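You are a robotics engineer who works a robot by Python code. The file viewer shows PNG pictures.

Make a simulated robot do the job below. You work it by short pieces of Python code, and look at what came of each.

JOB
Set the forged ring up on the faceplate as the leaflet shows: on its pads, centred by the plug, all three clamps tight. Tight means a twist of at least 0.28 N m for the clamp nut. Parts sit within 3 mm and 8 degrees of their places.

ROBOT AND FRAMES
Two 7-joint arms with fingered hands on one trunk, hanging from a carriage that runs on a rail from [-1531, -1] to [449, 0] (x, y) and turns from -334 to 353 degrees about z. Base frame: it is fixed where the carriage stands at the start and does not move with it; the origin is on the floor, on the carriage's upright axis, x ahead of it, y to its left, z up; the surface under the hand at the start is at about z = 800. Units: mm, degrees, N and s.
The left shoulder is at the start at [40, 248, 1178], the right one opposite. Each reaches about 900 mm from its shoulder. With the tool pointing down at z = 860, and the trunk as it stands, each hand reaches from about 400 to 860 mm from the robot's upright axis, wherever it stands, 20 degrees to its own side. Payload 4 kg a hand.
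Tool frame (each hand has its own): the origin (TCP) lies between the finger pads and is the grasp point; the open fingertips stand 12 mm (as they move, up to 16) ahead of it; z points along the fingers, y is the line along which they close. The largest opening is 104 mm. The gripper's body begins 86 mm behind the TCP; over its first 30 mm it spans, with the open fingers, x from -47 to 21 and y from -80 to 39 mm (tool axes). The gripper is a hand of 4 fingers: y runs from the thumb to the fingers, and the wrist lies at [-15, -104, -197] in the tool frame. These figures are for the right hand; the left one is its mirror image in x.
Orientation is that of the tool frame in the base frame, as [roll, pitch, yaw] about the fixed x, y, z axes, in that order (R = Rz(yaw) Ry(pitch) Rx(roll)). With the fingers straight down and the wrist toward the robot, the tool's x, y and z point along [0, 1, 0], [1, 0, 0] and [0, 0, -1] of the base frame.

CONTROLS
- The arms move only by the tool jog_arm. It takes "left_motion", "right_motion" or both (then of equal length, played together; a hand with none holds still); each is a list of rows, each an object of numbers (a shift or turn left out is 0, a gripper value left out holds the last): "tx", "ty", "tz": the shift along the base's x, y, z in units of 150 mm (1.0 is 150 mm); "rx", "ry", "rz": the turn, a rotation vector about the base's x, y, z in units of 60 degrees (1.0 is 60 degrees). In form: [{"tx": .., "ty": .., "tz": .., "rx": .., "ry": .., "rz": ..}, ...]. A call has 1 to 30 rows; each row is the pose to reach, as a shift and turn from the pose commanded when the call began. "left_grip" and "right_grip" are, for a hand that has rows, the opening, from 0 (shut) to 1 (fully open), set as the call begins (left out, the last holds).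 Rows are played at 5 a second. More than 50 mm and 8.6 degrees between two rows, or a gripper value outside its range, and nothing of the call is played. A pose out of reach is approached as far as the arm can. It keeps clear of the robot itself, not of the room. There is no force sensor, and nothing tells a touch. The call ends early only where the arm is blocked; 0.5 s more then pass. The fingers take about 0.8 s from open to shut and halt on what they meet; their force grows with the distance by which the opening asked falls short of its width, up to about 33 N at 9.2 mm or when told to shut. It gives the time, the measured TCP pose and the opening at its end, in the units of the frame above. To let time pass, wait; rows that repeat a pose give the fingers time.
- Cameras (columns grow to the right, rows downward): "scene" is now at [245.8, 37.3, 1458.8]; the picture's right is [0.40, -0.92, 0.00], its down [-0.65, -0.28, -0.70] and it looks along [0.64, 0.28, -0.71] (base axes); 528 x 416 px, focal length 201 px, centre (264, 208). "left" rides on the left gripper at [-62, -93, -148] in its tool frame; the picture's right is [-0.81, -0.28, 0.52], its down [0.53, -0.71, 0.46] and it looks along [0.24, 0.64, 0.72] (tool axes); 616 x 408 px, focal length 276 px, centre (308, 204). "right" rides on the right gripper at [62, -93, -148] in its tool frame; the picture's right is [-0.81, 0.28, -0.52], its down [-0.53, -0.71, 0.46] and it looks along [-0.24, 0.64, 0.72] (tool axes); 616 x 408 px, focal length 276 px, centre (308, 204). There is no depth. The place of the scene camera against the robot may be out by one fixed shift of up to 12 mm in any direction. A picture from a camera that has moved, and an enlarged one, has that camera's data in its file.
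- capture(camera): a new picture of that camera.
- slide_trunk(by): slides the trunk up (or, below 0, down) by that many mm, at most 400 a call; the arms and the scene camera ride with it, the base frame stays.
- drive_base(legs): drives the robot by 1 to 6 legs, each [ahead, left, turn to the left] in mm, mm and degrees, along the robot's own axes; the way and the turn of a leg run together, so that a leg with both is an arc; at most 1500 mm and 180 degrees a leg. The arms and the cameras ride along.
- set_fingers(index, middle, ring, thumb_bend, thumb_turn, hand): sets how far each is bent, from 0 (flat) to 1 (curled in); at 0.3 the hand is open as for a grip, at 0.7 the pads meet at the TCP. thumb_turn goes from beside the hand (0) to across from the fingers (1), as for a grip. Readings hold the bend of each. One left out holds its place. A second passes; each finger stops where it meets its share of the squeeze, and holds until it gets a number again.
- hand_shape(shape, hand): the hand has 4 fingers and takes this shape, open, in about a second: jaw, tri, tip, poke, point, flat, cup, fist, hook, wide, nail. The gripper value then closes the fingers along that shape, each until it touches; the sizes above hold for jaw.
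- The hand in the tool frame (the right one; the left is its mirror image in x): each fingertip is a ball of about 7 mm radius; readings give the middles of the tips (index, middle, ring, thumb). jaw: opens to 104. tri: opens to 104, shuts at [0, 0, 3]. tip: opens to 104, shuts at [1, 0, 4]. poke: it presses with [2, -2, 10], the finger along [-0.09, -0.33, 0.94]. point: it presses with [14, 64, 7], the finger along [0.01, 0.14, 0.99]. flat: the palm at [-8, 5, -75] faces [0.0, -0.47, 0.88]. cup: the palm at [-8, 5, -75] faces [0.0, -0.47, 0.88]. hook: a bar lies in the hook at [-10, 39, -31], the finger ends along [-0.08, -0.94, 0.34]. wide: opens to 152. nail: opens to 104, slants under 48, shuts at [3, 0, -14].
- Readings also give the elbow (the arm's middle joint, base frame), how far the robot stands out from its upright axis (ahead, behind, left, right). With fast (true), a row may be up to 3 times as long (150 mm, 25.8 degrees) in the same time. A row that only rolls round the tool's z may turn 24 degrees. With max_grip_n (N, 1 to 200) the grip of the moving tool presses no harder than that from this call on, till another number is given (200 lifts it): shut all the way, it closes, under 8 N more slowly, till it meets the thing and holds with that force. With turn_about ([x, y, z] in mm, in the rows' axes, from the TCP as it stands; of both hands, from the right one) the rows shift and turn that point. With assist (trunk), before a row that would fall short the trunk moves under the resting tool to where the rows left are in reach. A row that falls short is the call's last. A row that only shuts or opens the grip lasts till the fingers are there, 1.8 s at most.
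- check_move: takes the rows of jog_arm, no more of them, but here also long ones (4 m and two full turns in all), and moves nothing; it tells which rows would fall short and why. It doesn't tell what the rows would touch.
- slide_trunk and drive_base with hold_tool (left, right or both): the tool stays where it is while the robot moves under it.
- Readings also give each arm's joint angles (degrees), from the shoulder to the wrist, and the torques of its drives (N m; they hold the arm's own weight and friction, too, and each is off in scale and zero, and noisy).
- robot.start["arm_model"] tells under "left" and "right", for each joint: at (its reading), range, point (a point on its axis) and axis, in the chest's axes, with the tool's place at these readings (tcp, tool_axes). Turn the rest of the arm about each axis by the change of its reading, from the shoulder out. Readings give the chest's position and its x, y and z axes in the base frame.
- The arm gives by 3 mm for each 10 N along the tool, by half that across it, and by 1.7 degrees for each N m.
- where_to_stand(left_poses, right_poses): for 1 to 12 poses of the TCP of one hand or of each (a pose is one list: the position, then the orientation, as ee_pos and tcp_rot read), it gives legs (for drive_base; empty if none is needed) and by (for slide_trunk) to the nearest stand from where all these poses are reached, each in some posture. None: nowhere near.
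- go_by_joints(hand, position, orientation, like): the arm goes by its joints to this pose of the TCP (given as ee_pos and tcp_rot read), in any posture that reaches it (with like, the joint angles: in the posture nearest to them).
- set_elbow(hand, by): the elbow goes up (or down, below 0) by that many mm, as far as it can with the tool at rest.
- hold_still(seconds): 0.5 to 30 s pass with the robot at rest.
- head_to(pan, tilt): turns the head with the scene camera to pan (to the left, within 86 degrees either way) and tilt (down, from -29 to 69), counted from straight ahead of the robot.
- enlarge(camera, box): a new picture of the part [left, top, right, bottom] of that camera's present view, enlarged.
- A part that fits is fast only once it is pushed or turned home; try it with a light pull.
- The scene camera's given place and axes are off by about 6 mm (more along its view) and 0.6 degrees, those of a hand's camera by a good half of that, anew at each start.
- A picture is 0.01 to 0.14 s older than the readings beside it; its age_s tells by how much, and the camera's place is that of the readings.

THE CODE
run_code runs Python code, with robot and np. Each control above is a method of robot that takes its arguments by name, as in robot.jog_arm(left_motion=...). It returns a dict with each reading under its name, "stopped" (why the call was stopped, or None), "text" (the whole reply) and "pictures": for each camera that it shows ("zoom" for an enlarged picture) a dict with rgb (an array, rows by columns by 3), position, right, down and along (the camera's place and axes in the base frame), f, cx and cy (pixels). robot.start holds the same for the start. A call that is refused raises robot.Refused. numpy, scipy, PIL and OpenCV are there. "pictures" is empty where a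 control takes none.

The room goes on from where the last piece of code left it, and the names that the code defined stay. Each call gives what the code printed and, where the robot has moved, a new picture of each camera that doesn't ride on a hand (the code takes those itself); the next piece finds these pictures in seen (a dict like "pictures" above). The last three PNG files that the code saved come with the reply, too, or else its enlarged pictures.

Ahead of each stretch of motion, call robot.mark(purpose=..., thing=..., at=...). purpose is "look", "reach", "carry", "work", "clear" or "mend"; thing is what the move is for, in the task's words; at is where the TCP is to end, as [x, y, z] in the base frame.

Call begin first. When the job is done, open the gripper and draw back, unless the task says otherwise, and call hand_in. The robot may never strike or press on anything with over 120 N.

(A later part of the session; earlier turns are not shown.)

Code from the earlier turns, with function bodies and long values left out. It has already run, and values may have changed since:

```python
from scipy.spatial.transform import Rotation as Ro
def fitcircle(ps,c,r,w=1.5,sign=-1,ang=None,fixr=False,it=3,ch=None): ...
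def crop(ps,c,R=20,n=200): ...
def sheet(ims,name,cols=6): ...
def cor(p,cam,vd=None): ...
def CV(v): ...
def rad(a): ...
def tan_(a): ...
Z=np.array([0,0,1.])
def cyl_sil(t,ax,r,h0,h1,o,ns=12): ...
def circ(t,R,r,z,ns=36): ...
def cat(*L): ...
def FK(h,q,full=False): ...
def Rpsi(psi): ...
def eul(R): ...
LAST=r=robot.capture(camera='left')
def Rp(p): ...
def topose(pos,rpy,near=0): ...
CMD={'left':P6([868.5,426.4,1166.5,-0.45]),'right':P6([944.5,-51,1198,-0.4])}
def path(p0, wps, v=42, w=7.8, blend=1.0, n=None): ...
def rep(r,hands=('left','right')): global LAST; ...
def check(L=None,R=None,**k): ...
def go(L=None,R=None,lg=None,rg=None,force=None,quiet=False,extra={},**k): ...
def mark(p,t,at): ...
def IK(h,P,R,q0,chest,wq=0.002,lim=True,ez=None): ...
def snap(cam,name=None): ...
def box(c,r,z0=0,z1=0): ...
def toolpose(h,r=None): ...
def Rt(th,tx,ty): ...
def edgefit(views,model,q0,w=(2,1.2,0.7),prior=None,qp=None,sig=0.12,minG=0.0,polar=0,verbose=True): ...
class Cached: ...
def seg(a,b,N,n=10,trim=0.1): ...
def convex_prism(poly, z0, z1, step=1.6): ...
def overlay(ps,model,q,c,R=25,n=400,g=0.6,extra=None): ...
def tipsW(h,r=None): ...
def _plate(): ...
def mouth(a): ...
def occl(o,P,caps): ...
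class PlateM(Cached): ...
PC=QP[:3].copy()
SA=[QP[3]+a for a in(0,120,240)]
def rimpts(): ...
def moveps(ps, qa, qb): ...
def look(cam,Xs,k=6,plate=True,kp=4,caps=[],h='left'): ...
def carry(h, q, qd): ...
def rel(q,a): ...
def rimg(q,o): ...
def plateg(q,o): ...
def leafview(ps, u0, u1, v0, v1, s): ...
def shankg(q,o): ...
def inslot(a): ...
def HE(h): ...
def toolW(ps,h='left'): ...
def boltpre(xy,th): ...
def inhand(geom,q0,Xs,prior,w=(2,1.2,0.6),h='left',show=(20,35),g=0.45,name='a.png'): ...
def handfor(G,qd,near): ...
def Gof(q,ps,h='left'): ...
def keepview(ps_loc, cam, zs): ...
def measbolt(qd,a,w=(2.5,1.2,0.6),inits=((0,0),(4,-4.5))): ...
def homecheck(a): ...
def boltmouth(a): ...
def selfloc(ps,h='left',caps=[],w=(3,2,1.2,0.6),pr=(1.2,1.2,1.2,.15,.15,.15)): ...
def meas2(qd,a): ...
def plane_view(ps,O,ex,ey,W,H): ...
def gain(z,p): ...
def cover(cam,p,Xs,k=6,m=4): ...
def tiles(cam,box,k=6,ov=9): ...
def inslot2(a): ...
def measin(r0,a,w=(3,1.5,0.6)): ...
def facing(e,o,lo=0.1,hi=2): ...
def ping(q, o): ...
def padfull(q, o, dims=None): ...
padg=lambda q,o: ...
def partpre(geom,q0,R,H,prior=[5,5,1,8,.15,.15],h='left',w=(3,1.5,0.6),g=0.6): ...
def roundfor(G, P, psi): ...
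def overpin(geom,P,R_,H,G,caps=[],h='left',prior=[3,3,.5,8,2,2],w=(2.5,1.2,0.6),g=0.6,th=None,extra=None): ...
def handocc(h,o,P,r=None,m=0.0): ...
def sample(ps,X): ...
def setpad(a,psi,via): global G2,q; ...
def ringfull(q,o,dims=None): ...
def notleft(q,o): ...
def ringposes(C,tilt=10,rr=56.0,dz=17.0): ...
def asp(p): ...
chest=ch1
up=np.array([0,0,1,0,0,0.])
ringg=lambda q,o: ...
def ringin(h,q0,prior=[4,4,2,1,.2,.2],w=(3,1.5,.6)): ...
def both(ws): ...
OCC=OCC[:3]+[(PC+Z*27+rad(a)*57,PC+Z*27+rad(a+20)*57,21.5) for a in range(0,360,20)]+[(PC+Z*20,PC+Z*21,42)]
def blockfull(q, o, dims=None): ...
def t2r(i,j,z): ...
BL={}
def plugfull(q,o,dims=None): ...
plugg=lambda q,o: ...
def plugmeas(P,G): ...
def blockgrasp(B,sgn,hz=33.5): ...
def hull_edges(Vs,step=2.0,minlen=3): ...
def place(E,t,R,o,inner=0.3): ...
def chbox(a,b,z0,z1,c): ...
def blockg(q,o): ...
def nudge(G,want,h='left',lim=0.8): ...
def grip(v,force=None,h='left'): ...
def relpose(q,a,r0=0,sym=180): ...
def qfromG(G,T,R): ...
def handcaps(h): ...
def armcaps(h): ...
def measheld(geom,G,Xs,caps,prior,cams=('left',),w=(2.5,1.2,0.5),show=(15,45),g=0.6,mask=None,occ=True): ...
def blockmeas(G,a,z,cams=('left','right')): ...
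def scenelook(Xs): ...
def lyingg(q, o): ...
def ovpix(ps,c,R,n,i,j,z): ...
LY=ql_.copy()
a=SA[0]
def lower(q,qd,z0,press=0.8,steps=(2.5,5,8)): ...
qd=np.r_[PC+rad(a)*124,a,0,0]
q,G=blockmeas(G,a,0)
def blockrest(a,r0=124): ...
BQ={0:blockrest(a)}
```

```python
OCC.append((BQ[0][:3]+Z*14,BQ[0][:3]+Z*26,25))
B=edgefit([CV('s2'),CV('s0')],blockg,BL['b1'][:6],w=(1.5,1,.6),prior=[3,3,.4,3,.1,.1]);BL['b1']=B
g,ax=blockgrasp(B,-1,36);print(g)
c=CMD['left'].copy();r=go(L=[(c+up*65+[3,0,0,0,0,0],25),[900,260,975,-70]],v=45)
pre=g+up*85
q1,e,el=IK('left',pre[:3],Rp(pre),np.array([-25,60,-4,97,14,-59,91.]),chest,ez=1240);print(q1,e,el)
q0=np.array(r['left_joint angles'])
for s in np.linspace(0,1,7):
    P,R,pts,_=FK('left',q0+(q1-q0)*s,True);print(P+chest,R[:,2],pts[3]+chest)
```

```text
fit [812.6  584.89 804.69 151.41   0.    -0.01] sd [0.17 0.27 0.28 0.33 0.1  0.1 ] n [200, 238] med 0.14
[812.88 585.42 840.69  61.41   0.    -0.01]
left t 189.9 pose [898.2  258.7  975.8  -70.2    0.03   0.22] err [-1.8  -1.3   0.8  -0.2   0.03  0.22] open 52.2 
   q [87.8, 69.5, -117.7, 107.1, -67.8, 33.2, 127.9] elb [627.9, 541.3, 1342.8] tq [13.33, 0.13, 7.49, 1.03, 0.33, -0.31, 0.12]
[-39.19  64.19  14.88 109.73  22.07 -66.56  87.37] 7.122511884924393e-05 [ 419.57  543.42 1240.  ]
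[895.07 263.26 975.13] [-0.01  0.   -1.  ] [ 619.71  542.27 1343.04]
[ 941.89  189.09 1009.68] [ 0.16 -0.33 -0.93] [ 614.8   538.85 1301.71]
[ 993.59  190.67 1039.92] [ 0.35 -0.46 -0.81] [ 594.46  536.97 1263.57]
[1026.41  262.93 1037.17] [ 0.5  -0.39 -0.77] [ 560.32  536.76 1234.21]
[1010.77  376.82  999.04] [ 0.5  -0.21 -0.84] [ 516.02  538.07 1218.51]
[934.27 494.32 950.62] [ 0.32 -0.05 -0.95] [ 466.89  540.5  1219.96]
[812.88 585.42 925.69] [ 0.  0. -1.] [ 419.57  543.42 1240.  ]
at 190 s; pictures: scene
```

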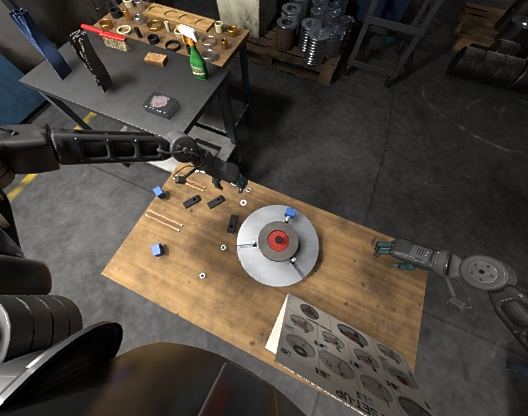

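```python
T,R=toolpose('left');p=snap('right');zs=[cor(z,'right') for z in cover('right',p,box(T,70,-15,120))]
s=snap('scene');zs2=[cor(z,'scene') for z in cover('scene',s,box(T,70,-15,120))]
def toolgrid(q,o):
    L=[seg(T+R@[27,y,-80],T+R@[27,y,0],R[:,1],17,0) for y in(0,)]+[seg(T+R@[27,-20,z],T+R@[27,50,z],R[:,2],15,0) for z in(-35,-45)]
    P,Tn,N=cat(*L);return P,Tn,N,np.ones(len(P),bool)
sheet([overlay(zs,toolgrid,None,T+Z*45,65,700,0.5,tipsW('left')),overlay(zs2,toolgrid,None,T+Z*45,65,700,0.5,tipsW('left'))],'a.png')
```

```text
at 190 s; pictures: a.png
```

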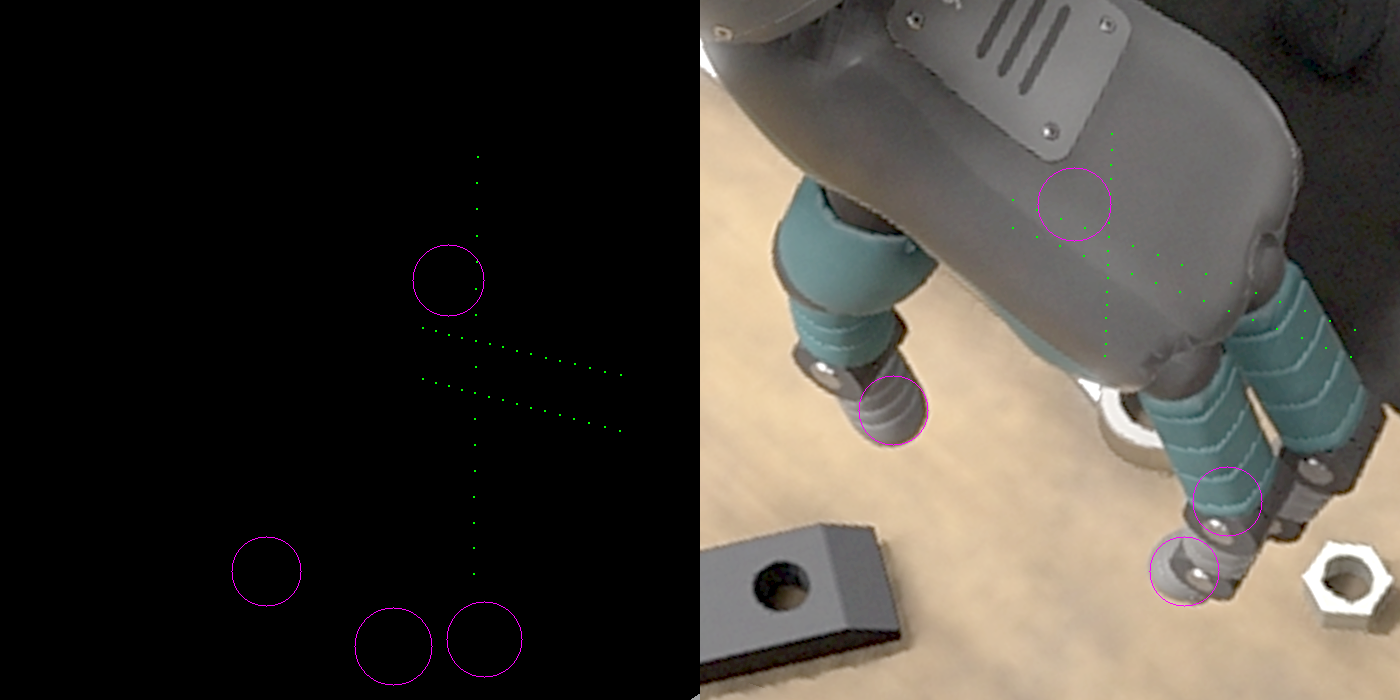

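```python
def Ry(a): return Ro.from_euler('y',a,degrees=True).as_matrix()
def Rx(a): return Ro.from_euler('x',a,degrees=True).as_matrix()
Rb=Rt(*B[3:6]);R=Rb@Rpsi(-90)@Ry(15);print(R[:,0],R[:,2])
tipc=B[:3]+Z*30.5;g=topose(tipc-R@[0,-0.6,3.6],eul(R),61);print(g)
pre=g+up*85
q1,e,el=IK('left',pre[:3],Rp(pre),q1,chest,ez=1230);print(q1,e,el)
mark('reach','heel block',g)
r=robot.go_by_joints(hand='left',position=asp(pre)[:3],orientation=asp(pre)[3:],like=[float(x) for x in q1]);CMD['left']=pre.copy();rep(r,['left'])
r=go(L=[(g+up*15,22),(g,10)])
q,G=inhand(blockg,B+[0,-1,1,0,0,0],box(B,30,-6,45),[3,3,1.5,2,.3,.3],w=(3,1.5,.6,.35),show=(18,42),g=0.6);print(edgefit.cost,G[0]+G[1][:,2]*30.5)
```

```text
[-0.85  0.46  0.26] [-0.23  0.12 -0.97]
[813.71 584.97 838.67  61.41   7.18  13.16]
[-18.79  66.86  -4.6  105.41  21.57 -81.96  81.65] 0.0001410728231314365 [ 468.5   545.26 1230.  ]
left t 194.5 pose [813.   585.6  924.7   61.3    7.11  12.98] err [-0.71  0.63  1.03 -0.11 -0.07 -0.18] open 52.2 
   q [-21.8, 65.9, -1.3, 106.1, 20.9, -82.0, 81.1] elb [465.5, 544.0, 1226.8] tq [6.41, 13.57, 7.12, 3.04, -0.56, -0.19, 0.05]
left t 196.2 pose [812.9  584.3  839.1   61.19   7.27  13.01] err [-0.81 -0.67  0.43 -0.22  0.09 -0.15] open 52.2 
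   q [-13.1, 56.3, -12.2, 94.1, 11.4, -75.1, 80.8] elb [474.6, 511.1, 1176.2] tq [6.21, 12.68, 6.76, 3.8, -0.7, -0.08, 0.09]
fit [812.53 582.94 805.99 150.74   0.11  -0.  ] sd [0.06 0.19 0.21 0.12 0.12 0.1 ] n [177] med 0.5
in tool [-8.41 -1.99 31.96] axis lean [14.68  0.23]
0.7064489598645485 [-0.59 -1.87  2.48]
at 196 s; pictures: scene, a.png
```

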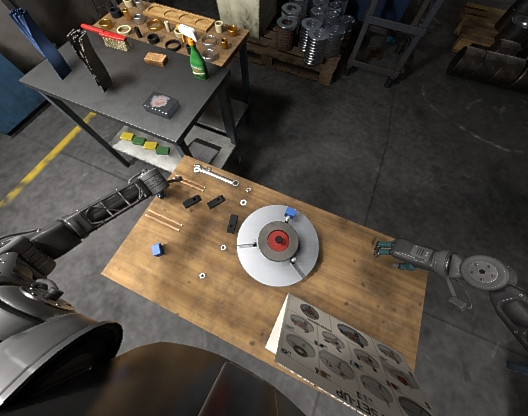

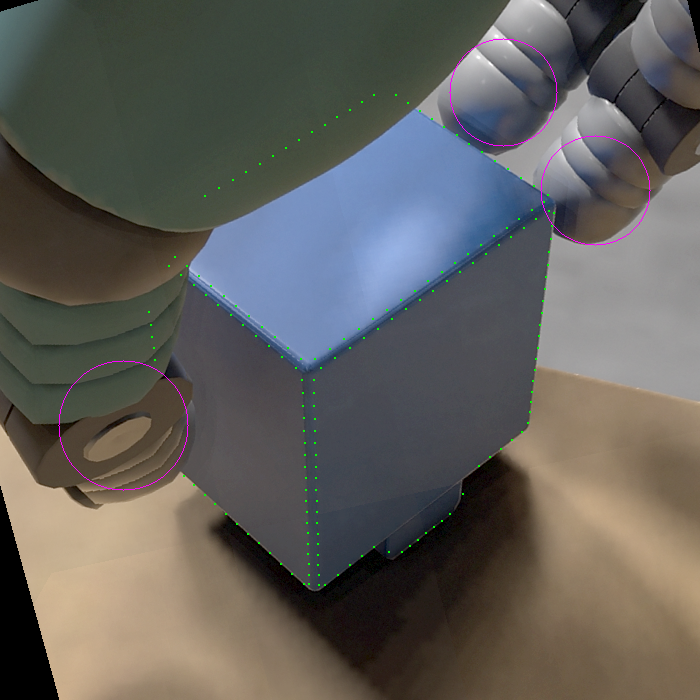

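```python
grip(0,25)
a=SA[2];qd=np.r_[PC+rad(a)*124+Z*8,a-180,0,0]
mark('carry','heel block',np.r_[PC+rad(a)*124+Z*34])
c=CMD['left'].copy();r=go(L=[(c+up*18,8)]);print(r['left_fingertips'])
q,G=inhand(blockg,q+[0,0,18,0,0,0],box(q+[0,0,18,0,0,0],30,-6,45),[3,3,1.5,3,2,2],w=(3,1.5,.6,.35),show=(18,42),g=0.6);print(edgefit.cost)
tgt=handfor(G,qd,-30);print(tgt)
c=CMD['left'].copy();W=[(c+up*60,25),np.r_[740,250,960,10,tgt[4:]*.5+c[4:]*.5],tgt+up*75+np.r_[rad(a)*6,0,0,0],(tgt+up*12+np.r_[rad(a)*1,0,0,0],22),(tgt,8)];r=check(L=W)
```

```text
left t 197.9 pose [812.9  584.3  839.5   61.19   7.22  12.92] err [-0.81 -0.67  0.83 -0.22  0.04 -0.24] open 28.9 
   q [-13.2, 56.3, -12.1, 94.2, 11.4, -75.1, 80.8] elb [474.6, 511.1, 1176.2] tq [6.43, 12.7, 6.16, 3.58, -0.59, -0.15, 0.06]
[[-8.7, 21.8, 3.5], [8.4, 22.5, 3.8], [25.4, -7.5, -61.8], [-0.1, -24.8, 3.3]]
left t 199.2 pose [813.3  584.7  855.5   61.19   7.22  12.92] err [-0.41 -0.27 -1.17 -0.22  0.04 -0.24] open 28.9 
   q [-14.8, 58.1, -10.1, 96.9, 13.1, -76.7, 80.6] elb [470.8, 519.0, 1185.0] tq [7.73, 13.88, 7.68, 3.99, -0.87, -0.3, 0.06]
[[-8.7, 21.8, 3.5], [8.4, 22.5, 3.8], [26.4, -5.3, -65.7], [-0.1, -24.8, 3.3]]
fit [812.08 584.06 823.36 149.77  -0.09   0.23] sd [0.06 0.19 0.22 0.12 0.14 0.11] n [160] med 0.39
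in tool [-8.46 -2.07 32.87] axis lean [14.58  0.54]
0.5316311275263641
[759.68 -72.02 877.19 -28.21  12.74  -7.45]
{'left': 25} left hand would fall short: row 12 (row 12: joint 4 at its end (1 is at the shoulder); short by 42.0 mm and 6.0 degrees; another posture of the arm reaches the last pose; with assist the robot looks for a place from which the rows are in reach)
left fingertips at the last pose, as now bent (base frame): [[775.0, -89.0, 871.0], [784.0, -75.0, 876.0], [759.0, -62.0, 948.0], [738.0, -60.0, 874.0]]
at 199 s; pictures: scene, a.png
```

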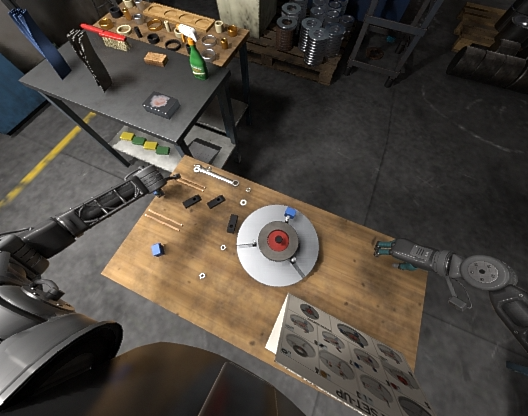

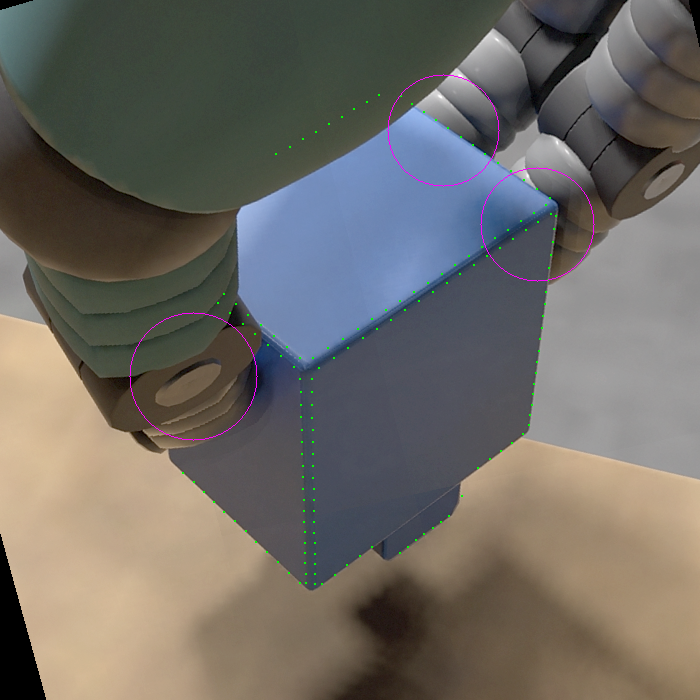

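```python
W=[(c+up*60,25),np.r_[850,270,962,0,tgt[4:]*.5+c[4:]*.5],tgt+up*82+np.r_[rad(a)*6,0,0,0],(tgt+up*12+np.r_[rad(a)*1,0,0,0],22),(tgt,8)];r=check(L=W)
if 'every row' in r['text']:
    r=go(L=W);print(r['left_fingertips']);q,G=blockmeas(G,a,8)
```

```text
{'left': 26} every row is in reach
left fingertips at the last pose, as now bent (base frame): [[775.0, -89.0, 871.0], [784.0, -75.0, 876.0], [759.0, -62.0, 948.0], [738.0, -60.0, 874.0]]
left t 204.7 pose [758.2  -72.   876.6  -28.09  12.65  -7.53] err [-1.48  0.02 -0.59  0.12 -0.09 -0.07] open 28.3 
   q [11.8, 12.3, -73.9, 107.5, -21.7, -82.1, 43.2] elb [558.3, 286.6, 1048.7] tq [6.96, -5.41, 2.73, 8.51, -0.88, 0.6, 0.06]
[[-8.7, 21.8, 3.5], [8.4, 22.5, 3.8], [26.4, -5.3, -65.7], [-1.0, -24.1, 3.1]]
plate left [819.36  37.13 834.76   0.16  -0.1   -0.03] cost 0.28 sd [0.25 0.06 0.24 0.05 0.06 0.09] n 146
plate right [818.59  37.07 835.55   0.21   0.13  -0.06] cost 0.23 sd [0.06 0.15 0.14 0.05 0.04 0.05] n 315
fit [759.27 -72.03 841.73  61.18  -0.01   0.48] sd [0.06 0.05 0.06 0.1  0.1  0.12] n [147, 133] med 0.57
cost 0.68
in tool [-8.8  -2.01 33.33] axis lean [14.56  1.19] tool-CMD [ 1.03 -0.58 -0.97  0.19 -0.32 -0.05]
r 124.35 side 1.40 z 6.50 dth 1.0 lean_r -0.2 lean_t 0.4
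at 205 s; pictures: scene, a.png
```

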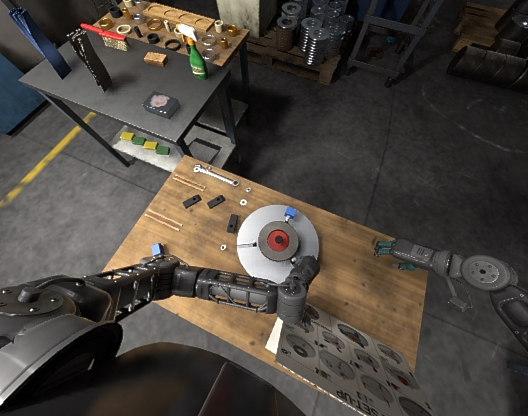

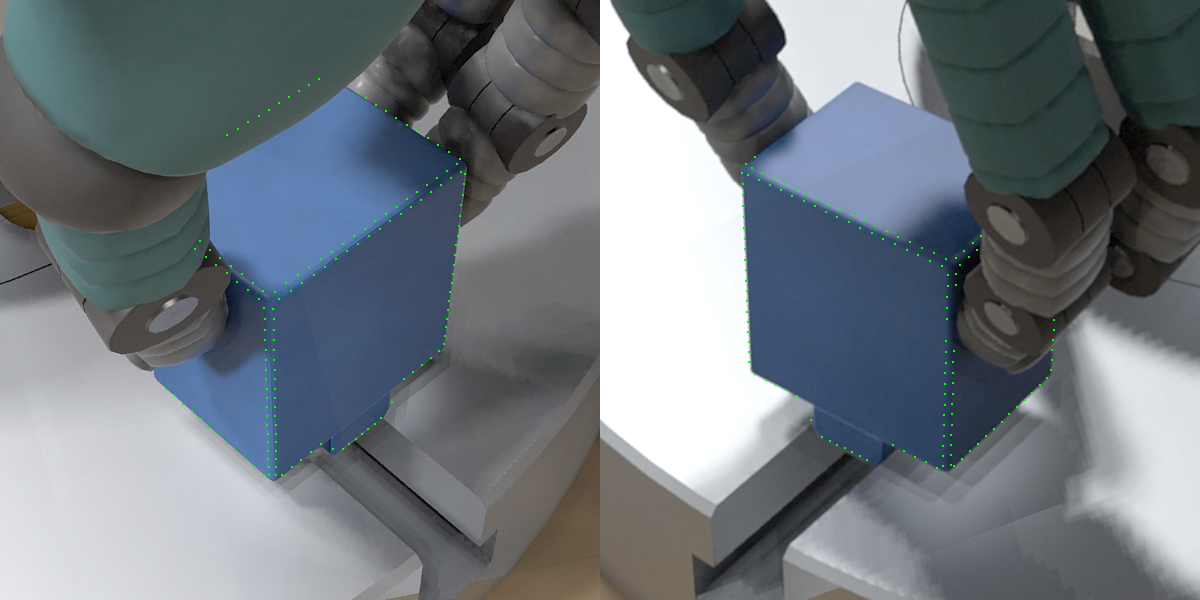

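```python
qd=np.r_[PC+rad(a)*124+tan_(a)*0.3,a-180,0,0];lower(q,qd,0,press=0.6);q,G=blockmeas(G,a,0)
```

```text
left t 206.0 pose [757.6  -71.8  871.2  -28.92  12.7   -8.02] err [-1.01 -0.62  1.11  0.23  0.09  0.11] open 28.6 
   q [11.7, 12.7, -74.4, 106.9, -22.1, -80.9, 43.3] elb [559.2, 291.5, 1045.4] tq [7.51, -6.61, 2.63, 8.52, -0.97, 0.65, 0.09]
[[-8.5, 22.4, 4.3], [8.3, 21.8, 3.6], [26.4, -5.3, -65.7], [-1.2, -24.8, 2.5]]
plate left [818.59  36.86 835.22   0.24  -0.02  -0.09] cost 0.25 sd [0.27 0.06 0.31 0.05 0.08 0.09] n 143
plate right [818.54  37.05 835.53   0.21   0.13  -0.06] cost 0.21 sd [0.06 0.15 0.14 0.05 0.04 0.05] n 310
fit [758.17 -71.03 835.49  61.94  -0.18  -0.17] sd [0.06 0.06 0.07 0.1  0.11 0.12] n [136, 126] med 0.54
cost 0.63
in tool [-9.04 -2.07 33.2 ] axis lean [14.77  0.73] tool-CMD [ 0.97 -0.38 -0.16  0.33 -0.06  0.12]
r 124.03 side -0.05 z 0.26 dth 1.7 lean_r -0.1 lean_t -0.2
at 206 s; pictures: scene, a.png
```

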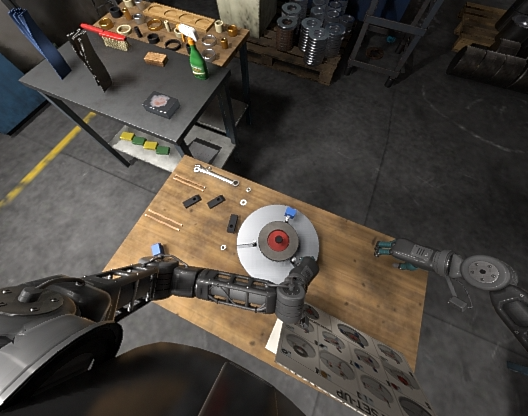

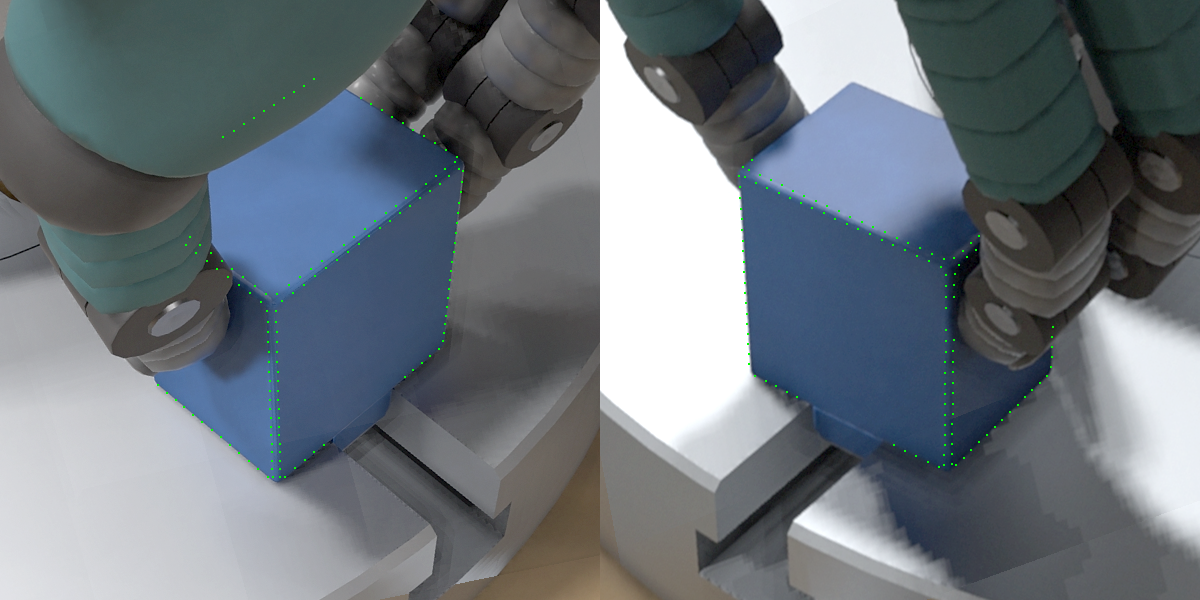

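```python
import inspect
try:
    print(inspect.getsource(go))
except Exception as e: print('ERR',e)
import dis
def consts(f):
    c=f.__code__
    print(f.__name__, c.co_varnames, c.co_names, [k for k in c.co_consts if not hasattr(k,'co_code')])
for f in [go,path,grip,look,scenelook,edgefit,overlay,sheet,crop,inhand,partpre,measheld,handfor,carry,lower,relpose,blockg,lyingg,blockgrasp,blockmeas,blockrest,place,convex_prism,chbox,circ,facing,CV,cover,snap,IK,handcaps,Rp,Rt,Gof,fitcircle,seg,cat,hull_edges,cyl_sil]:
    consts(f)
print(OCC[:3])
```

```text
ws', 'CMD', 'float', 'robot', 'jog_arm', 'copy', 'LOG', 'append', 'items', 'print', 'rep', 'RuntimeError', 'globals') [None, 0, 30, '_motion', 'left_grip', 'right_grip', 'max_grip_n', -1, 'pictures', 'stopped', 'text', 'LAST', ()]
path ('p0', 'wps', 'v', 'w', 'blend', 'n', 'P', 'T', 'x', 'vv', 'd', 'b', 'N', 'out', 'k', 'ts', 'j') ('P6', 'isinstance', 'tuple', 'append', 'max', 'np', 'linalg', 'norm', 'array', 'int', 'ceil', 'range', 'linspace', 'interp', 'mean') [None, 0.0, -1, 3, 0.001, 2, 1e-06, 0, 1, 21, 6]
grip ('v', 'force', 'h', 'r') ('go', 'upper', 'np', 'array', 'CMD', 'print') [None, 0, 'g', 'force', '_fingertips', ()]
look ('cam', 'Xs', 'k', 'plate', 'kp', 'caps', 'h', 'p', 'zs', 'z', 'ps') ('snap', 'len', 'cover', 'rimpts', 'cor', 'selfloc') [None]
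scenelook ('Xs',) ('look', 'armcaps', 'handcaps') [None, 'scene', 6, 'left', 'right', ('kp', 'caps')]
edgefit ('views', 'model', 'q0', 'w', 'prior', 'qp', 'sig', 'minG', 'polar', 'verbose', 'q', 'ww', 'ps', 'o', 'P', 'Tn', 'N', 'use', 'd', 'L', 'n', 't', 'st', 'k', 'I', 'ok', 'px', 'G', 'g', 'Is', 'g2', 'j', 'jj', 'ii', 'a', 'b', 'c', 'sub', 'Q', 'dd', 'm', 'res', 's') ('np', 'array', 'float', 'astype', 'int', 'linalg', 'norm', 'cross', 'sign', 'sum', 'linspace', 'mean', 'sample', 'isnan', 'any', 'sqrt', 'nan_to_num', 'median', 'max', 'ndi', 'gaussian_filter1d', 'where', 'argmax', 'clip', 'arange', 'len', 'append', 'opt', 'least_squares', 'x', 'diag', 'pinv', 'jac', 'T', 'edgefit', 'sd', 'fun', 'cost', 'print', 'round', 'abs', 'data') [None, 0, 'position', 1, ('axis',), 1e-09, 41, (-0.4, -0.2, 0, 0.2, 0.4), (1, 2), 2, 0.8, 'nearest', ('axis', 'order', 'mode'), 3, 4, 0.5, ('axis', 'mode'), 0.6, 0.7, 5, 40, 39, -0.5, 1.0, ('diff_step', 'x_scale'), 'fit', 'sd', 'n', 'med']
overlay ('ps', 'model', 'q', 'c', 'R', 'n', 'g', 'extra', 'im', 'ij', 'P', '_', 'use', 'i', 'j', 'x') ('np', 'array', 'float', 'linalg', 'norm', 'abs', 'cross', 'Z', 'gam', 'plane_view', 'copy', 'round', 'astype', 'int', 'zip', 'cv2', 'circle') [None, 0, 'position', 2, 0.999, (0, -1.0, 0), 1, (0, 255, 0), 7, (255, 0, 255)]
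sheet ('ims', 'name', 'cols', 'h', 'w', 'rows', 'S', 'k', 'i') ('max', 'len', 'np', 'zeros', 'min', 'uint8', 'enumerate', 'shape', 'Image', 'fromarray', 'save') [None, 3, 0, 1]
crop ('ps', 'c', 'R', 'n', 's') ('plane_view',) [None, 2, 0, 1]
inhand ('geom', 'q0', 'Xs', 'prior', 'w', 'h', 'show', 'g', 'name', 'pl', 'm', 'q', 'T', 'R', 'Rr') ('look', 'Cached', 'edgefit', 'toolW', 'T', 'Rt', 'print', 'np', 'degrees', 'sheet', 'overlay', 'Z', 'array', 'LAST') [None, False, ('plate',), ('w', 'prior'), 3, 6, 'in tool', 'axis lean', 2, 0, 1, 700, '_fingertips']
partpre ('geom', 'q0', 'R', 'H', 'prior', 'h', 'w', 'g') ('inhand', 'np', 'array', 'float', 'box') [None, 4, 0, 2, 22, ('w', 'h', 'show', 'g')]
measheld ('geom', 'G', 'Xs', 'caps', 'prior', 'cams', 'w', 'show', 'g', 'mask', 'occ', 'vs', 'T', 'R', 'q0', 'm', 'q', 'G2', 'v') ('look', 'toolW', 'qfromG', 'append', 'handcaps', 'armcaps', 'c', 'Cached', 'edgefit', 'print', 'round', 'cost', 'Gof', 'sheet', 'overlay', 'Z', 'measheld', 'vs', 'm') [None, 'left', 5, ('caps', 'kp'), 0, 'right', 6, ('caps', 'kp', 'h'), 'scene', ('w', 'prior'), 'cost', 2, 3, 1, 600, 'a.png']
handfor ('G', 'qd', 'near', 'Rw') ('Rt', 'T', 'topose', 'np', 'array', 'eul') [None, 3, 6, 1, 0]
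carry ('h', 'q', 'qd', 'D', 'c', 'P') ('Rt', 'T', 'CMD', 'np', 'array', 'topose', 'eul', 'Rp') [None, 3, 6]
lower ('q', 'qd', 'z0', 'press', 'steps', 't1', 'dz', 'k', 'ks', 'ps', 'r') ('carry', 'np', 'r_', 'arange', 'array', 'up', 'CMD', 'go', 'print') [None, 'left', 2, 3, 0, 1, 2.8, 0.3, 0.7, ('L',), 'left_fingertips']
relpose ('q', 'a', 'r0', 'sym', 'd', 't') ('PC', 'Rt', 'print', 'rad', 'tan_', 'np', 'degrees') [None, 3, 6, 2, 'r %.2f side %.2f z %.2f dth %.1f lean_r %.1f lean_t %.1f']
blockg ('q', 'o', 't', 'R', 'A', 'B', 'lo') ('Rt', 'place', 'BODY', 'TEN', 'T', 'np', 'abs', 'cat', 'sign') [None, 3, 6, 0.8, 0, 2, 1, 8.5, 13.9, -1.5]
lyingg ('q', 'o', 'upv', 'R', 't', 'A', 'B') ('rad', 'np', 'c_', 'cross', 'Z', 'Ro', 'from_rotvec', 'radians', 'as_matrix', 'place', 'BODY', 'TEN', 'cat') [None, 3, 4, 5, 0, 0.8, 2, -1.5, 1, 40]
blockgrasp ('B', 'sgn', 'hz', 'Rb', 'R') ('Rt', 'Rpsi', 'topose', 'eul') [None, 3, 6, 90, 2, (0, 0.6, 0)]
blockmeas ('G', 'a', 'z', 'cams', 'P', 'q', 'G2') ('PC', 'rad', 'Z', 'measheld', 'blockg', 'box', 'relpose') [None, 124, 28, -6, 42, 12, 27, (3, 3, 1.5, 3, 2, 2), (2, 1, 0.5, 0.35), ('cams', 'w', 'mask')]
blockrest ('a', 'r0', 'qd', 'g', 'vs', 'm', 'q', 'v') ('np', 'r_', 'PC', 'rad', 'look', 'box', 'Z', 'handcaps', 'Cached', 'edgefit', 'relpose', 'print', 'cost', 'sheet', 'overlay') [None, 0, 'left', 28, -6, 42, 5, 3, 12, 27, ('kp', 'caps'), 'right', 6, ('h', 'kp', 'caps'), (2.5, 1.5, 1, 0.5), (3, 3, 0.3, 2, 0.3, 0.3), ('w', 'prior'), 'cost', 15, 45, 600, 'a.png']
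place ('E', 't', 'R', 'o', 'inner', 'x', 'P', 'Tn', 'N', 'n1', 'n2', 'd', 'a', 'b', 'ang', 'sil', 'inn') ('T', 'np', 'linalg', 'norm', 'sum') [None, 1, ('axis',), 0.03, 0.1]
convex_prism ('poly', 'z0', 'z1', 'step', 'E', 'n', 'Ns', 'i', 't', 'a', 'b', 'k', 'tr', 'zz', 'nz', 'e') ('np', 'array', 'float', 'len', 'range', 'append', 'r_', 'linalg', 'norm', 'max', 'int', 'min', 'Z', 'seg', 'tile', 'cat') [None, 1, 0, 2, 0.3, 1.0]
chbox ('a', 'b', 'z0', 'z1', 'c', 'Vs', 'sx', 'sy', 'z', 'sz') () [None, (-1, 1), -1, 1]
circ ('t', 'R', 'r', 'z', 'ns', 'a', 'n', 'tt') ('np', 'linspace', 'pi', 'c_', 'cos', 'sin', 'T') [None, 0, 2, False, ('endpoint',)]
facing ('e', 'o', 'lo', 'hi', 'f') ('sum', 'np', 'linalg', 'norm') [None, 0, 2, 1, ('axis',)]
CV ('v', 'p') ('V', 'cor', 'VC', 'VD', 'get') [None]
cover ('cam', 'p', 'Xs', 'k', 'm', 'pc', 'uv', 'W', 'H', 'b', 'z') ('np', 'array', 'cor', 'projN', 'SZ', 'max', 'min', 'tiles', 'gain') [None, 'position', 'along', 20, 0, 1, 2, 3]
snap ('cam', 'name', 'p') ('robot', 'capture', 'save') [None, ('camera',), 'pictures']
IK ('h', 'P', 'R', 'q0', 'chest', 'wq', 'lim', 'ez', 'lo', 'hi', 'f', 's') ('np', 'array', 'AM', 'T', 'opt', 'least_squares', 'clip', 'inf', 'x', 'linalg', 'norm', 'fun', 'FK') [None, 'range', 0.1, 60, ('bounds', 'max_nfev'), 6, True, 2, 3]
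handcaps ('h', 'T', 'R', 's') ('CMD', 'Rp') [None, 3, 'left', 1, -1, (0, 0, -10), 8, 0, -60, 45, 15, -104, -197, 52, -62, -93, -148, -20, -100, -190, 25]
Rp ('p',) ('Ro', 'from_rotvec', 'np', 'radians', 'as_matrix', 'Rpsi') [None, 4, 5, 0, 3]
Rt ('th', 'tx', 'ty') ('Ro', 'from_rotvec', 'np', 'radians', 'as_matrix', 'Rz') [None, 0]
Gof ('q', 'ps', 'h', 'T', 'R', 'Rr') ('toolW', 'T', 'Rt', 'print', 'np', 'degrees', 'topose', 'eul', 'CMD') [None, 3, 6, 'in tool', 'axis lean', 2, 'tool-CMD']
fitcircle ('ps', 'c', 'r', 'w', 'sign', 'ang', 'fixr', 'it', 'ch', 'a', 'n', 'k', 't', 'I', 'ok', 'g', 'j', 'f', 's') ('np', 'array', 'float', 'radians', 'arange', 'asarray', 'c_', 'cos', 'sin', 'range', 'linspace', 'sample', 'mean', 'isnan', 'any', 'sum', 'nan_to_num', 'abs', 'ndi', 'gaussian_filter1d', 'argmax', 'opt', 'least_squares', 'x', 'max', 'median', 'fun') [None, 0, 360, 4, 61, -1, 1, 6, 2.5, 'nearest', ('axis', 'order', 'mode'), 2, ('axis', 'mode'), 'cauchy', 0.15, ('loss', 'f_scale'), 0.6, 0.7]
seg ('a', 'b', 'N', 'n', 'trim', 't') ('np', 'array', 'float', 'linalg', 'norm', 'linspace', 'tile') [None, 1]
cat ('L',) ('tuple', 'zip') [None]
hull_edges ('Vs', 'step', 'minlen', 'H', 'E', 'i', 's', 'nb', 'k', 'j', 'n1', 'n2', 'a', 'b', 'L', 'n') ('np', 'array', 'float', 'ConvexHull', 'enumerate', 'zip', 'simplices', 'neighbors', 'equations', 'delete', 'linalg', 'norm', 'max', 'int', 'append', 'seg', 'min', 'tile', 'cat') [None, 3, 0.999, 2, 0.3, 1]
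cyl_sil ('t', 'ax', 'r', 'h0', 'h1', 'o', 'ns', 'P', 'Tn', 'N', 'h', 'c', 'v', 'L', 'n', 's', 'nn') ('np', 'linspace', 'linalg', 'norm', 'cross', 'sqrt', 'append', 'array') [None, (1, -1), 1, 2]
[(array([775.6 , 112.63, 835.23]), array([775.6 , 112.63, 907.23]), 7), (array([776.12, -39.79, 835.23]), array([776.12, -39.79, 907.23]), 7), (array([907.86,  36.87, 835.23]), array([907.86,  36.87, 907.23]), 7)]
at 206 s; pictures: none, as the robot has not moved
```

```python
mark('clear','heel block',up(CMD['left'],80)[:3] if callable(up) else CMD['left'][:3])
grip(0.5,200)
BQ[2]=blockrest(SA[2])
print(OCC[-4:])
```

```text
left t 207.4 pose [757.6  -71.8  871.1  -28.93  12.66  -8.11] err [-1.01 -0.62  1.01  0.21  0.04  0.03] open 51.9 
   q [11.6, 12.8, -74.4, 107.0, -22.2, -80.8, 43.3] elb [559.2, 291.5, 1045.4] tq [6.15, -4.8, 2.44, 7.51, -0.6, 0.24, 0.03]
[[-9.2, 32.5, 3.7], [7.9, 34.4, 4.0], [24.6, -6.8, -56.3], [0.1, -34.3, 3.0]]
plate left [818.43  36.93 835.31   0.25  -0.02  -0.09] cost 0.22 sd [0.32 0.06 0.39 0.05 0.08 0.1 ] n 137
plate right [818.59  37.11 835.54   0.21   0.13  -0.06] cost 0.24 sd [0.06 0.15 0.14 0.05 0.04 0.05] n 310
fit [758.1  -71.18 835.41 241.57  -0.18   0.01] sd [0.07 0.06 0.06 0.12 0.11 0.11] n [147, 132] med 0.91
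r 124.19 side -0.03 z 0.18 dth 1.4 lean_r -0.2 lean_t -0.1
cost 1.245365466246463
[(array([873.42,  17.07, 862.23]), array([876.86,  36.57, 862.23]), 21.5), (array([819.86,  36.57, 855.23]), array([819.86,  36.57, 856.23]), 42), (array([819.86,  36.57, 870.23]), array([819.86,  36.57, 890.23]), 16), (array([945.08,  36.62, 849.21]), array([945.08,  36.62, 861.21]), 25)]
at 207 s; pictures: scene, a.png
```

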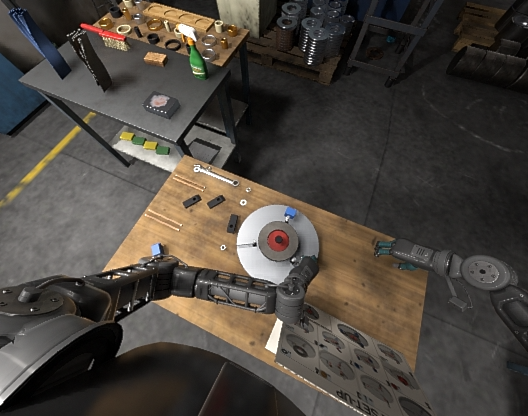

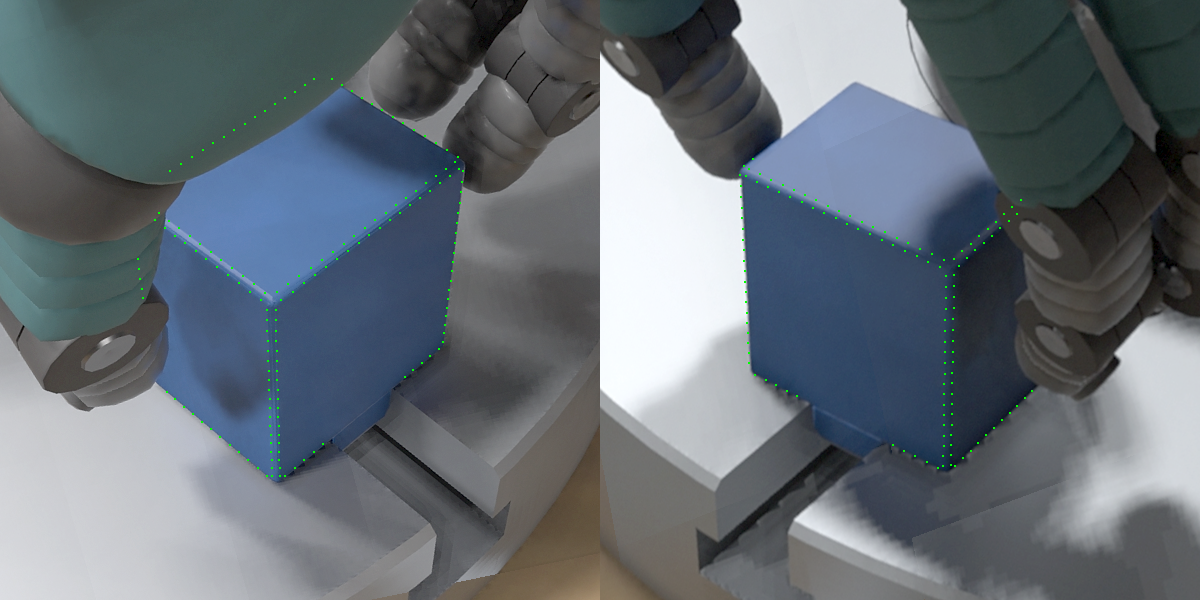

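```python
OCC.append((BQ[2][:3]+Z*14,BQ[2][:3]+Z*26,25))
print({k:LAST[k] for k in LAST if k not in('text','pictures')})
AMl=robot.start['arm_model']['left']
print(AMl)
```

```text
{'stopped': None, 'time_s': 207.4, 'left_ee_pos': [757.6, -71.8, 871.1], 'left_tcp_rot': [179.0, -15.0, 61.2], 'left_opening': 51.9, 'left_shape': 'tri', 'left_bend': [0.5, 0.49, 0.95, 0.5, 1.0], 'left_fingertips': [[-9.2, 32.5, 3.7], [7.9, 34.4, 4.0], [24.6, -6.8, -56.3], [0.1, -34.3, 3.0]], 'left_joint angles': [11.6, 12.8, -74.4, 107.0, -22.2, -80.8, 43.3], 'left_joint torques': [6.15, -4.8, 2.44, 7.51, -0.6, 0.24, 0.03], 'left_elbow': [559.2, 291.5, 1045.4], 'right_ee_pos': [882.9, -300.3, 964.6], 'right_tcp_rot': [-179.9, 0.2, 165.0], 'right_opening': 43.9, 'right_shape': 'tri', 'right_bend': [0.54, 0.54, 0.95, 0.53, 1.0], 'right_fingertips': [[8.9, 28.6, 4.2], [-7.7, 28.2, 3.8], [-24.8, -6.4, -56.7], [0.1, -30.2, 2.6]], 'right_joint angles': [46.5, 73.0, -70.7, 104.0, 106.2, -47.8, -61.7], 'right_joint torques': [10.5, 7.49, 8.49, 2.5, 0.51, 0.34, 0.18], 'right_elbow': [575.0, -548.1, 1283.5], "left joints allow a turn about the tool's z of": [240.0, -60.0], 'trunk travel left (down, up)': [-484.0, 279.0], 'robot x, y, heading': [445.0, -0.1, -0.3], 'stands out': [495.0, 94.0, 354.0, 621.0], 'chest position': [441.6, 0.1, 1361.5], 'chest axes': [[1.0, -0.0093, 0.0], [0.0093, 1.0, 0.0], [0.0, 0.0, 1.0]], 'head pan, tilt': [25.1, 68.8]}
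{'at': [14.21, 75.86, 7.63, 117.43, 71.04, -82.45, 24.94], 'range': [[-66.0, 170.0], [-23.0, 147.0], [-147.0, 147.0], [2.0, 144.0], [-164.0, 164.0], [-115.0, 115.0], [-172.0, 172.0]], 'point': [[40.0, 176.5, 0.0], [40.0, 248.3, 0.0], [45.8, 342.7, -23.0], [88.0, 563.9, -65.5], [192.5, 543.8, -17.7], [383.0, 443.9, 86.5], [416.1, 443.9, 42.6]], 'axis': [[0.0, -1.0, 0.0], [0.9694, 0.0, 0.2455], [-0.06, -0.9697, 0.2369], [0.3647, -0.2422, -0.8991], [-0.7971, 0.4179, -0.4359], [-0.3367, -0.9068, -0.2537], [-0.6018, -0.0001, 0.7987]], 'slides': [False, False, False, False, False, False, False], 'tcp': [487.5, 429.0, -110.8], 'tool_axes': [[0.0, 1.0, 0.0], [1.0, 0.0, -0.0001], [-0.0001, 0.0, -1.0]]}
at 207 s; pictures: none, as the robot has not moved
```

```python
chest=np.array(LAST['chest position'])
def lean(psi,heading,ang,P):
    # hand body displaced toward heading by ang
    ax=np.cross(Z,rad(heading))*ang
    return np.r_[P,psi,ax[0],ax[1]]
u=rad(LY[3])
pk=lean(-44.6,LY[3],45,LY[:3]+u*24+Z*4)
print(pk, Rp(pk).round(2))
pl=lean(-59.8,30.2,45,PC+rad(SA[1])*144+Z*24+rad(30.2)*(-4))
print(pl,Rp(pl).round(2))
q0=np.array(LAST['left_joint angles'])
for p in [pk,up(pk,100),up(pl,60),pl,np.r_[PC+rad(SA[1])*144+Z*33,30.2,0,0]]:
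    for ez in [None]:
        print(p.round(1),IK('left',p[:3],Rp(p),q0,chest))
```

```text
[600.1  449.7  822.15 -44.6   32.04 -31.6 ] [[ 0.5   0.71  0.5 ]
 [ 0.5  -0.7   0.5 ]
 [ 0.71  0.   -0.71]]
[743.97 159.02 859.23 -59.8  -22.64  38.89] [[ 0.61  0.5  -0.61]
 [ 0.36 -0.86 -0.36]
 [-0.71  0.   -0.71]]
Traceback (most recent call last):
  File "code126", line 13, in <module>
    for p in [pk,up(pk,100),up(pl,60),pl,np.r_[PC+rad(SA[1])*144+Z*33,30.2,0,0]]:
                 ~~^^^^^^^^
TypeError: 'numpy.ndarray' object is not callable
at 207 s; pictures: none, as the robot has not moved
```

```python
print(up)
for p in [pk,pk+up*100,pl+up*60,pl,np.r_[PC+rad(SA[1])*144+Z*33,30.2,0,0]]:
    print(p.round(1),IK('left',p[:3],Rp(p),q0,chest))
```

```text
[0. 0. 1. 0. 0. 0.]
[600.1 449.7 822.2 -44.6  32.  -31.6] (array([ -3.78,  83.62, -93.21, 111.32, -77.25, -65.51,  90.15]), np.float64(0.0002289069656231837), array([ 475.46,  567.41, 1295.26]))
[600.1 449.7 922.2 -44.6  32.  -31.6] (array([-11.72, 100.74, -87.63, 129.38, -78.11, -67.85,  89.61]), np.float64(0.002613932040526453), array([ 488.95,  572.86, 1390.92]))
[744.  159.  919.2 -59.8 -22.6  38.9] (array([ -6.76,  29.48, -10.15, 103.27,  83.  , -88.22, -29.69]), np.float64(0.0013120562179798501), array([ 478.07,  403.36, 1074.85]))
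[744.  159.  859.2 -59.8 -22.6  38.9] (array([ -2.29,  35.58, -22.55,  92.98,  89.47, -76.82, -37.35]), np.float64(0.003877269163340507), array([ 499.15,  427.59, 1089.88]))
[747.4 161.  868.2  30.2   0.    0. ] (array([-16.58,  29.26, -42.64, 125.83, -27.71, -87.03,  80.08]), np.float64(0.000218178643595408), array([ 419.6 ,  388.84, 1074.05]))
at 207 s; pictures: none, as the robot has not moved
```

```python
c=CMD['left'].copy()
pre=pk.copy(); pre[:3]-=Rp(pk)[:,2]*55
w1=c.copy(); w1[:3]+=-Rp(c)[:,2]*45
w2=np.r_[c[0]-12,c[1]-5,960,-35,6,-4]
w3=np.r_[730,230,955,-45,15,-15]
W=[w1,w2,w3,pre+up*25,pre]
check(L=W)
```

```text
{'left': 19} left hand would fall short: row 9, 10, 11, 12, 13, 14, 15, 16, 17, 18 (row 9: joint 4 at its end (1 is at the shoulder); short by 17.0 mm and 1.0 degrees; another posture of the arm reaches the last pose; with assist the robot looks for a place from which the rows are in reach)
left fingertips at the last pose, as now bent (base frame): [[594.0, 396.0, 852.0], [603.0, 404.0, 864.0], [552.0, 411.0, 918.0], [550.0, 447.0, 859.0]]
at 207 s; pictures: scene
```

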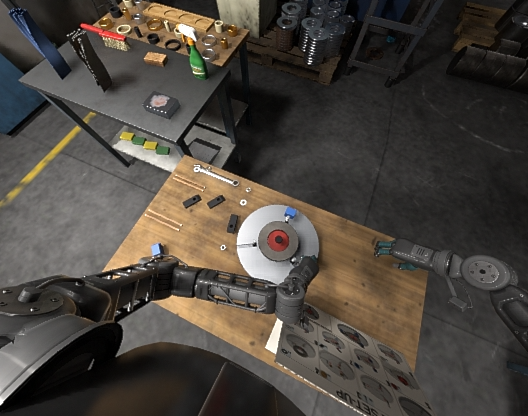

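```python
w2=np.r_[c[0]+0,c[1]-5,945,-35,6,-4]
w3=np.r_[785,200,940,-45,0,0]
w4=np.r_[720,400,915,-45,12,-12]
W=[w1,w2,w3,w4,pre+up*18,pre]
check(L=W)
def simq(h,ps,q=None):
    q=np.array(LAST[h+'_joint angles']) if q is None else q
    out=[]
    for p in ps:
        q,e,el=IK(h,p[:3],Rp(p),q,chest); out.append(np.r_[q,e,el])
    return np.array(out)
ps=path(CMD['left'],W)
np.set_printoptions(suppress=True,linewidth=200,precision=1)
print(np.c_[ps,simq('left',ps)].round(0))
```

```text
{'left': 21} every row is in reach
left fingertips at the last pose, as now bent (base frame): [[594.0, 396.0, 852.0], [603.0, 404.0, 864.0], [552.0, 411.0, 918.0], [550.0, 447.0, 859.0]]
[[ 757.  -73.  880.  -29.   13.   -8.   12.   12.  -74.  108.  -22.  -82.   42.    0.  557.  288. 1047.]
 [ 755.  -77.  906.  -30.   12.   -8.   13.   12.  -74.  112.  -20.  -85.   40.    0.  560.  286. 1048.]
 [ 756.  -75.  932.  -33.    9.   -6.   13.   14.  -71.  117.  -13.  -85.   36.    0.  566.  297. 1051.]
 [ 761.  -52.  943.  -36.    6.   -4.   14.   19.  -67.  122.   -6.  -82.   34.    0.  568.  328. 1057.]
 [ 765.  -14.  944.  -37.    5.   -3.   12.   26.  -64.  127.   -1.  -78.   31.    0.  559.  368. 1068.]
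 [ 768.   25.  943.  -39.    4.   -3.   10.   34.  -59.  130.    5.  -74.   29.    0.  546.  407. 1084.]
 [ 772.   65.  942.  -40.    3.   -2.    7.   42.  -54.  133.   11.  -68.   26.    0.  533.  445. 1107.]
 [ 776.  105.  942.  -42.    2.   -1.    5.   49.  -48.  134.   19.  -61.   23.    0.  520.  480. 1135.]
 [ 780.  144.  941.  -43.    1.   -1.    2.   57.  -43.  134.   27.  -54.   19.    0.  510.  511. 1170.]
 [ 782.  184.  940.  -44.    1.   -1.   -1.   66.  -39.  133.   34.  -46.   16.    0.  503.  537. 1211.]
 [ 777.  222.  937.  -45.    2.   -1.   -6.   74.  -36.  133.   36.  -37.   16.    0.  496.  556. 1255.]
 [ 765.  260.  932.  -45.    4.   -4.  -11.   84.  -35.  134.   28.  -29.   24.    0.  496.  569. 1306.]
 [ 753.  298.  928.  -45.    6.   -6.  -11.   93.  -42.  134.   11.  -22.   42.    0.  504.  573. 1354.]
 [ 741.  336.  923.  -45.    8.   -8.   -3.   98.  -54.  133.  -11.  -18.   62.    0.  501.  573. 1383.]
 [ 728.  372.  918.  -45.   10.  -10.    5.  102.  -67.  131.  -33.  -17.   80.    0.  490.  572. 1400.]
 [ 705.  397.  912.  -45.   14.  -14.    7.  103.  -76.  131.  -52.  -23.   92.    0.  483.  571. 1408.]
 [ 671.  407.  903.  -45.   19.  -19.    4.  103.  -82.  131.  -63.  -36.   94.    0.  483.  572. 1403.]
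 [ 632.  413.  894.  -45.   24.  -24.   -0.   99.  -88.  130.  -70.  -50.   91.    0.  482.  574. 1383.]
 [ 596.  419.  882.  -45.   29.  -28.   -4.   94.  -93.  126.  -75.  -63.   87.    0.  479.  574. 1351.]
 [ 576.  422.  869.  -45.   32.  -31.   -6.   89.  -95.  122.  -78.  -70.   85.    0.  475.  572. 1324.]
 [ 573.  422.  861.  -45.   32.  -32.   -7.   87.  -95.  120.  -78.  -71.   85.    0.  473.  571. 1315.]]
at 207 s; pictures: scene
```

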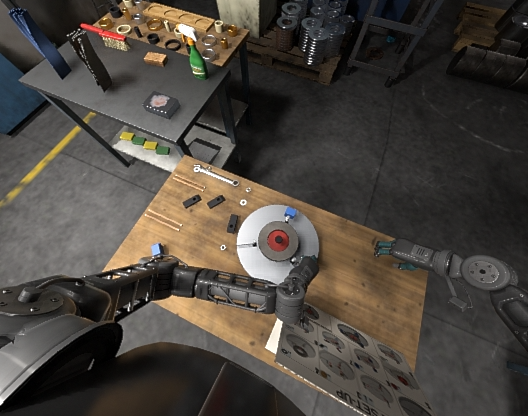

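```python
mark('mend','third heel block (tipped over)',pk[:3])
go(L=W,lg=0.5)
cB=LY[:3]+u*20
q,G=inhand(lyingg,LY,box(cB,35,-20,20),[4,4,0.3,5,0.3,0.3],w=(3,1.5,0.6),show=(0,45),g=0.6)
print(edgefit.cost)
```

```text
left t 212.1 pose [573.2 421.8 861.5 -44.4  32.  -31.5] err [ 0.4 -0.2  0.5  0.2 -0.   0.1] open 52.1 
   q [-1.2, 87.0, -101.5, 120.3, -77.8, -71.9, 85.7] elb [478.1, 571.6, 1315.7] tq [-1.46, 12.53, -0.8, 3.6, -0.36, -0.73, -0.01]
fit [ 618.8  465.5  819.3 -134.5   -0.1   -0. ] sd [0.2 0.1 0.1 0.1 0.1 0.1] n [190] med 0.84
in tool [14.4  1.  74.1] axis lean [40.5  0.2]
1.542843603861873
at 212 s; pictures: scene, a.png
```

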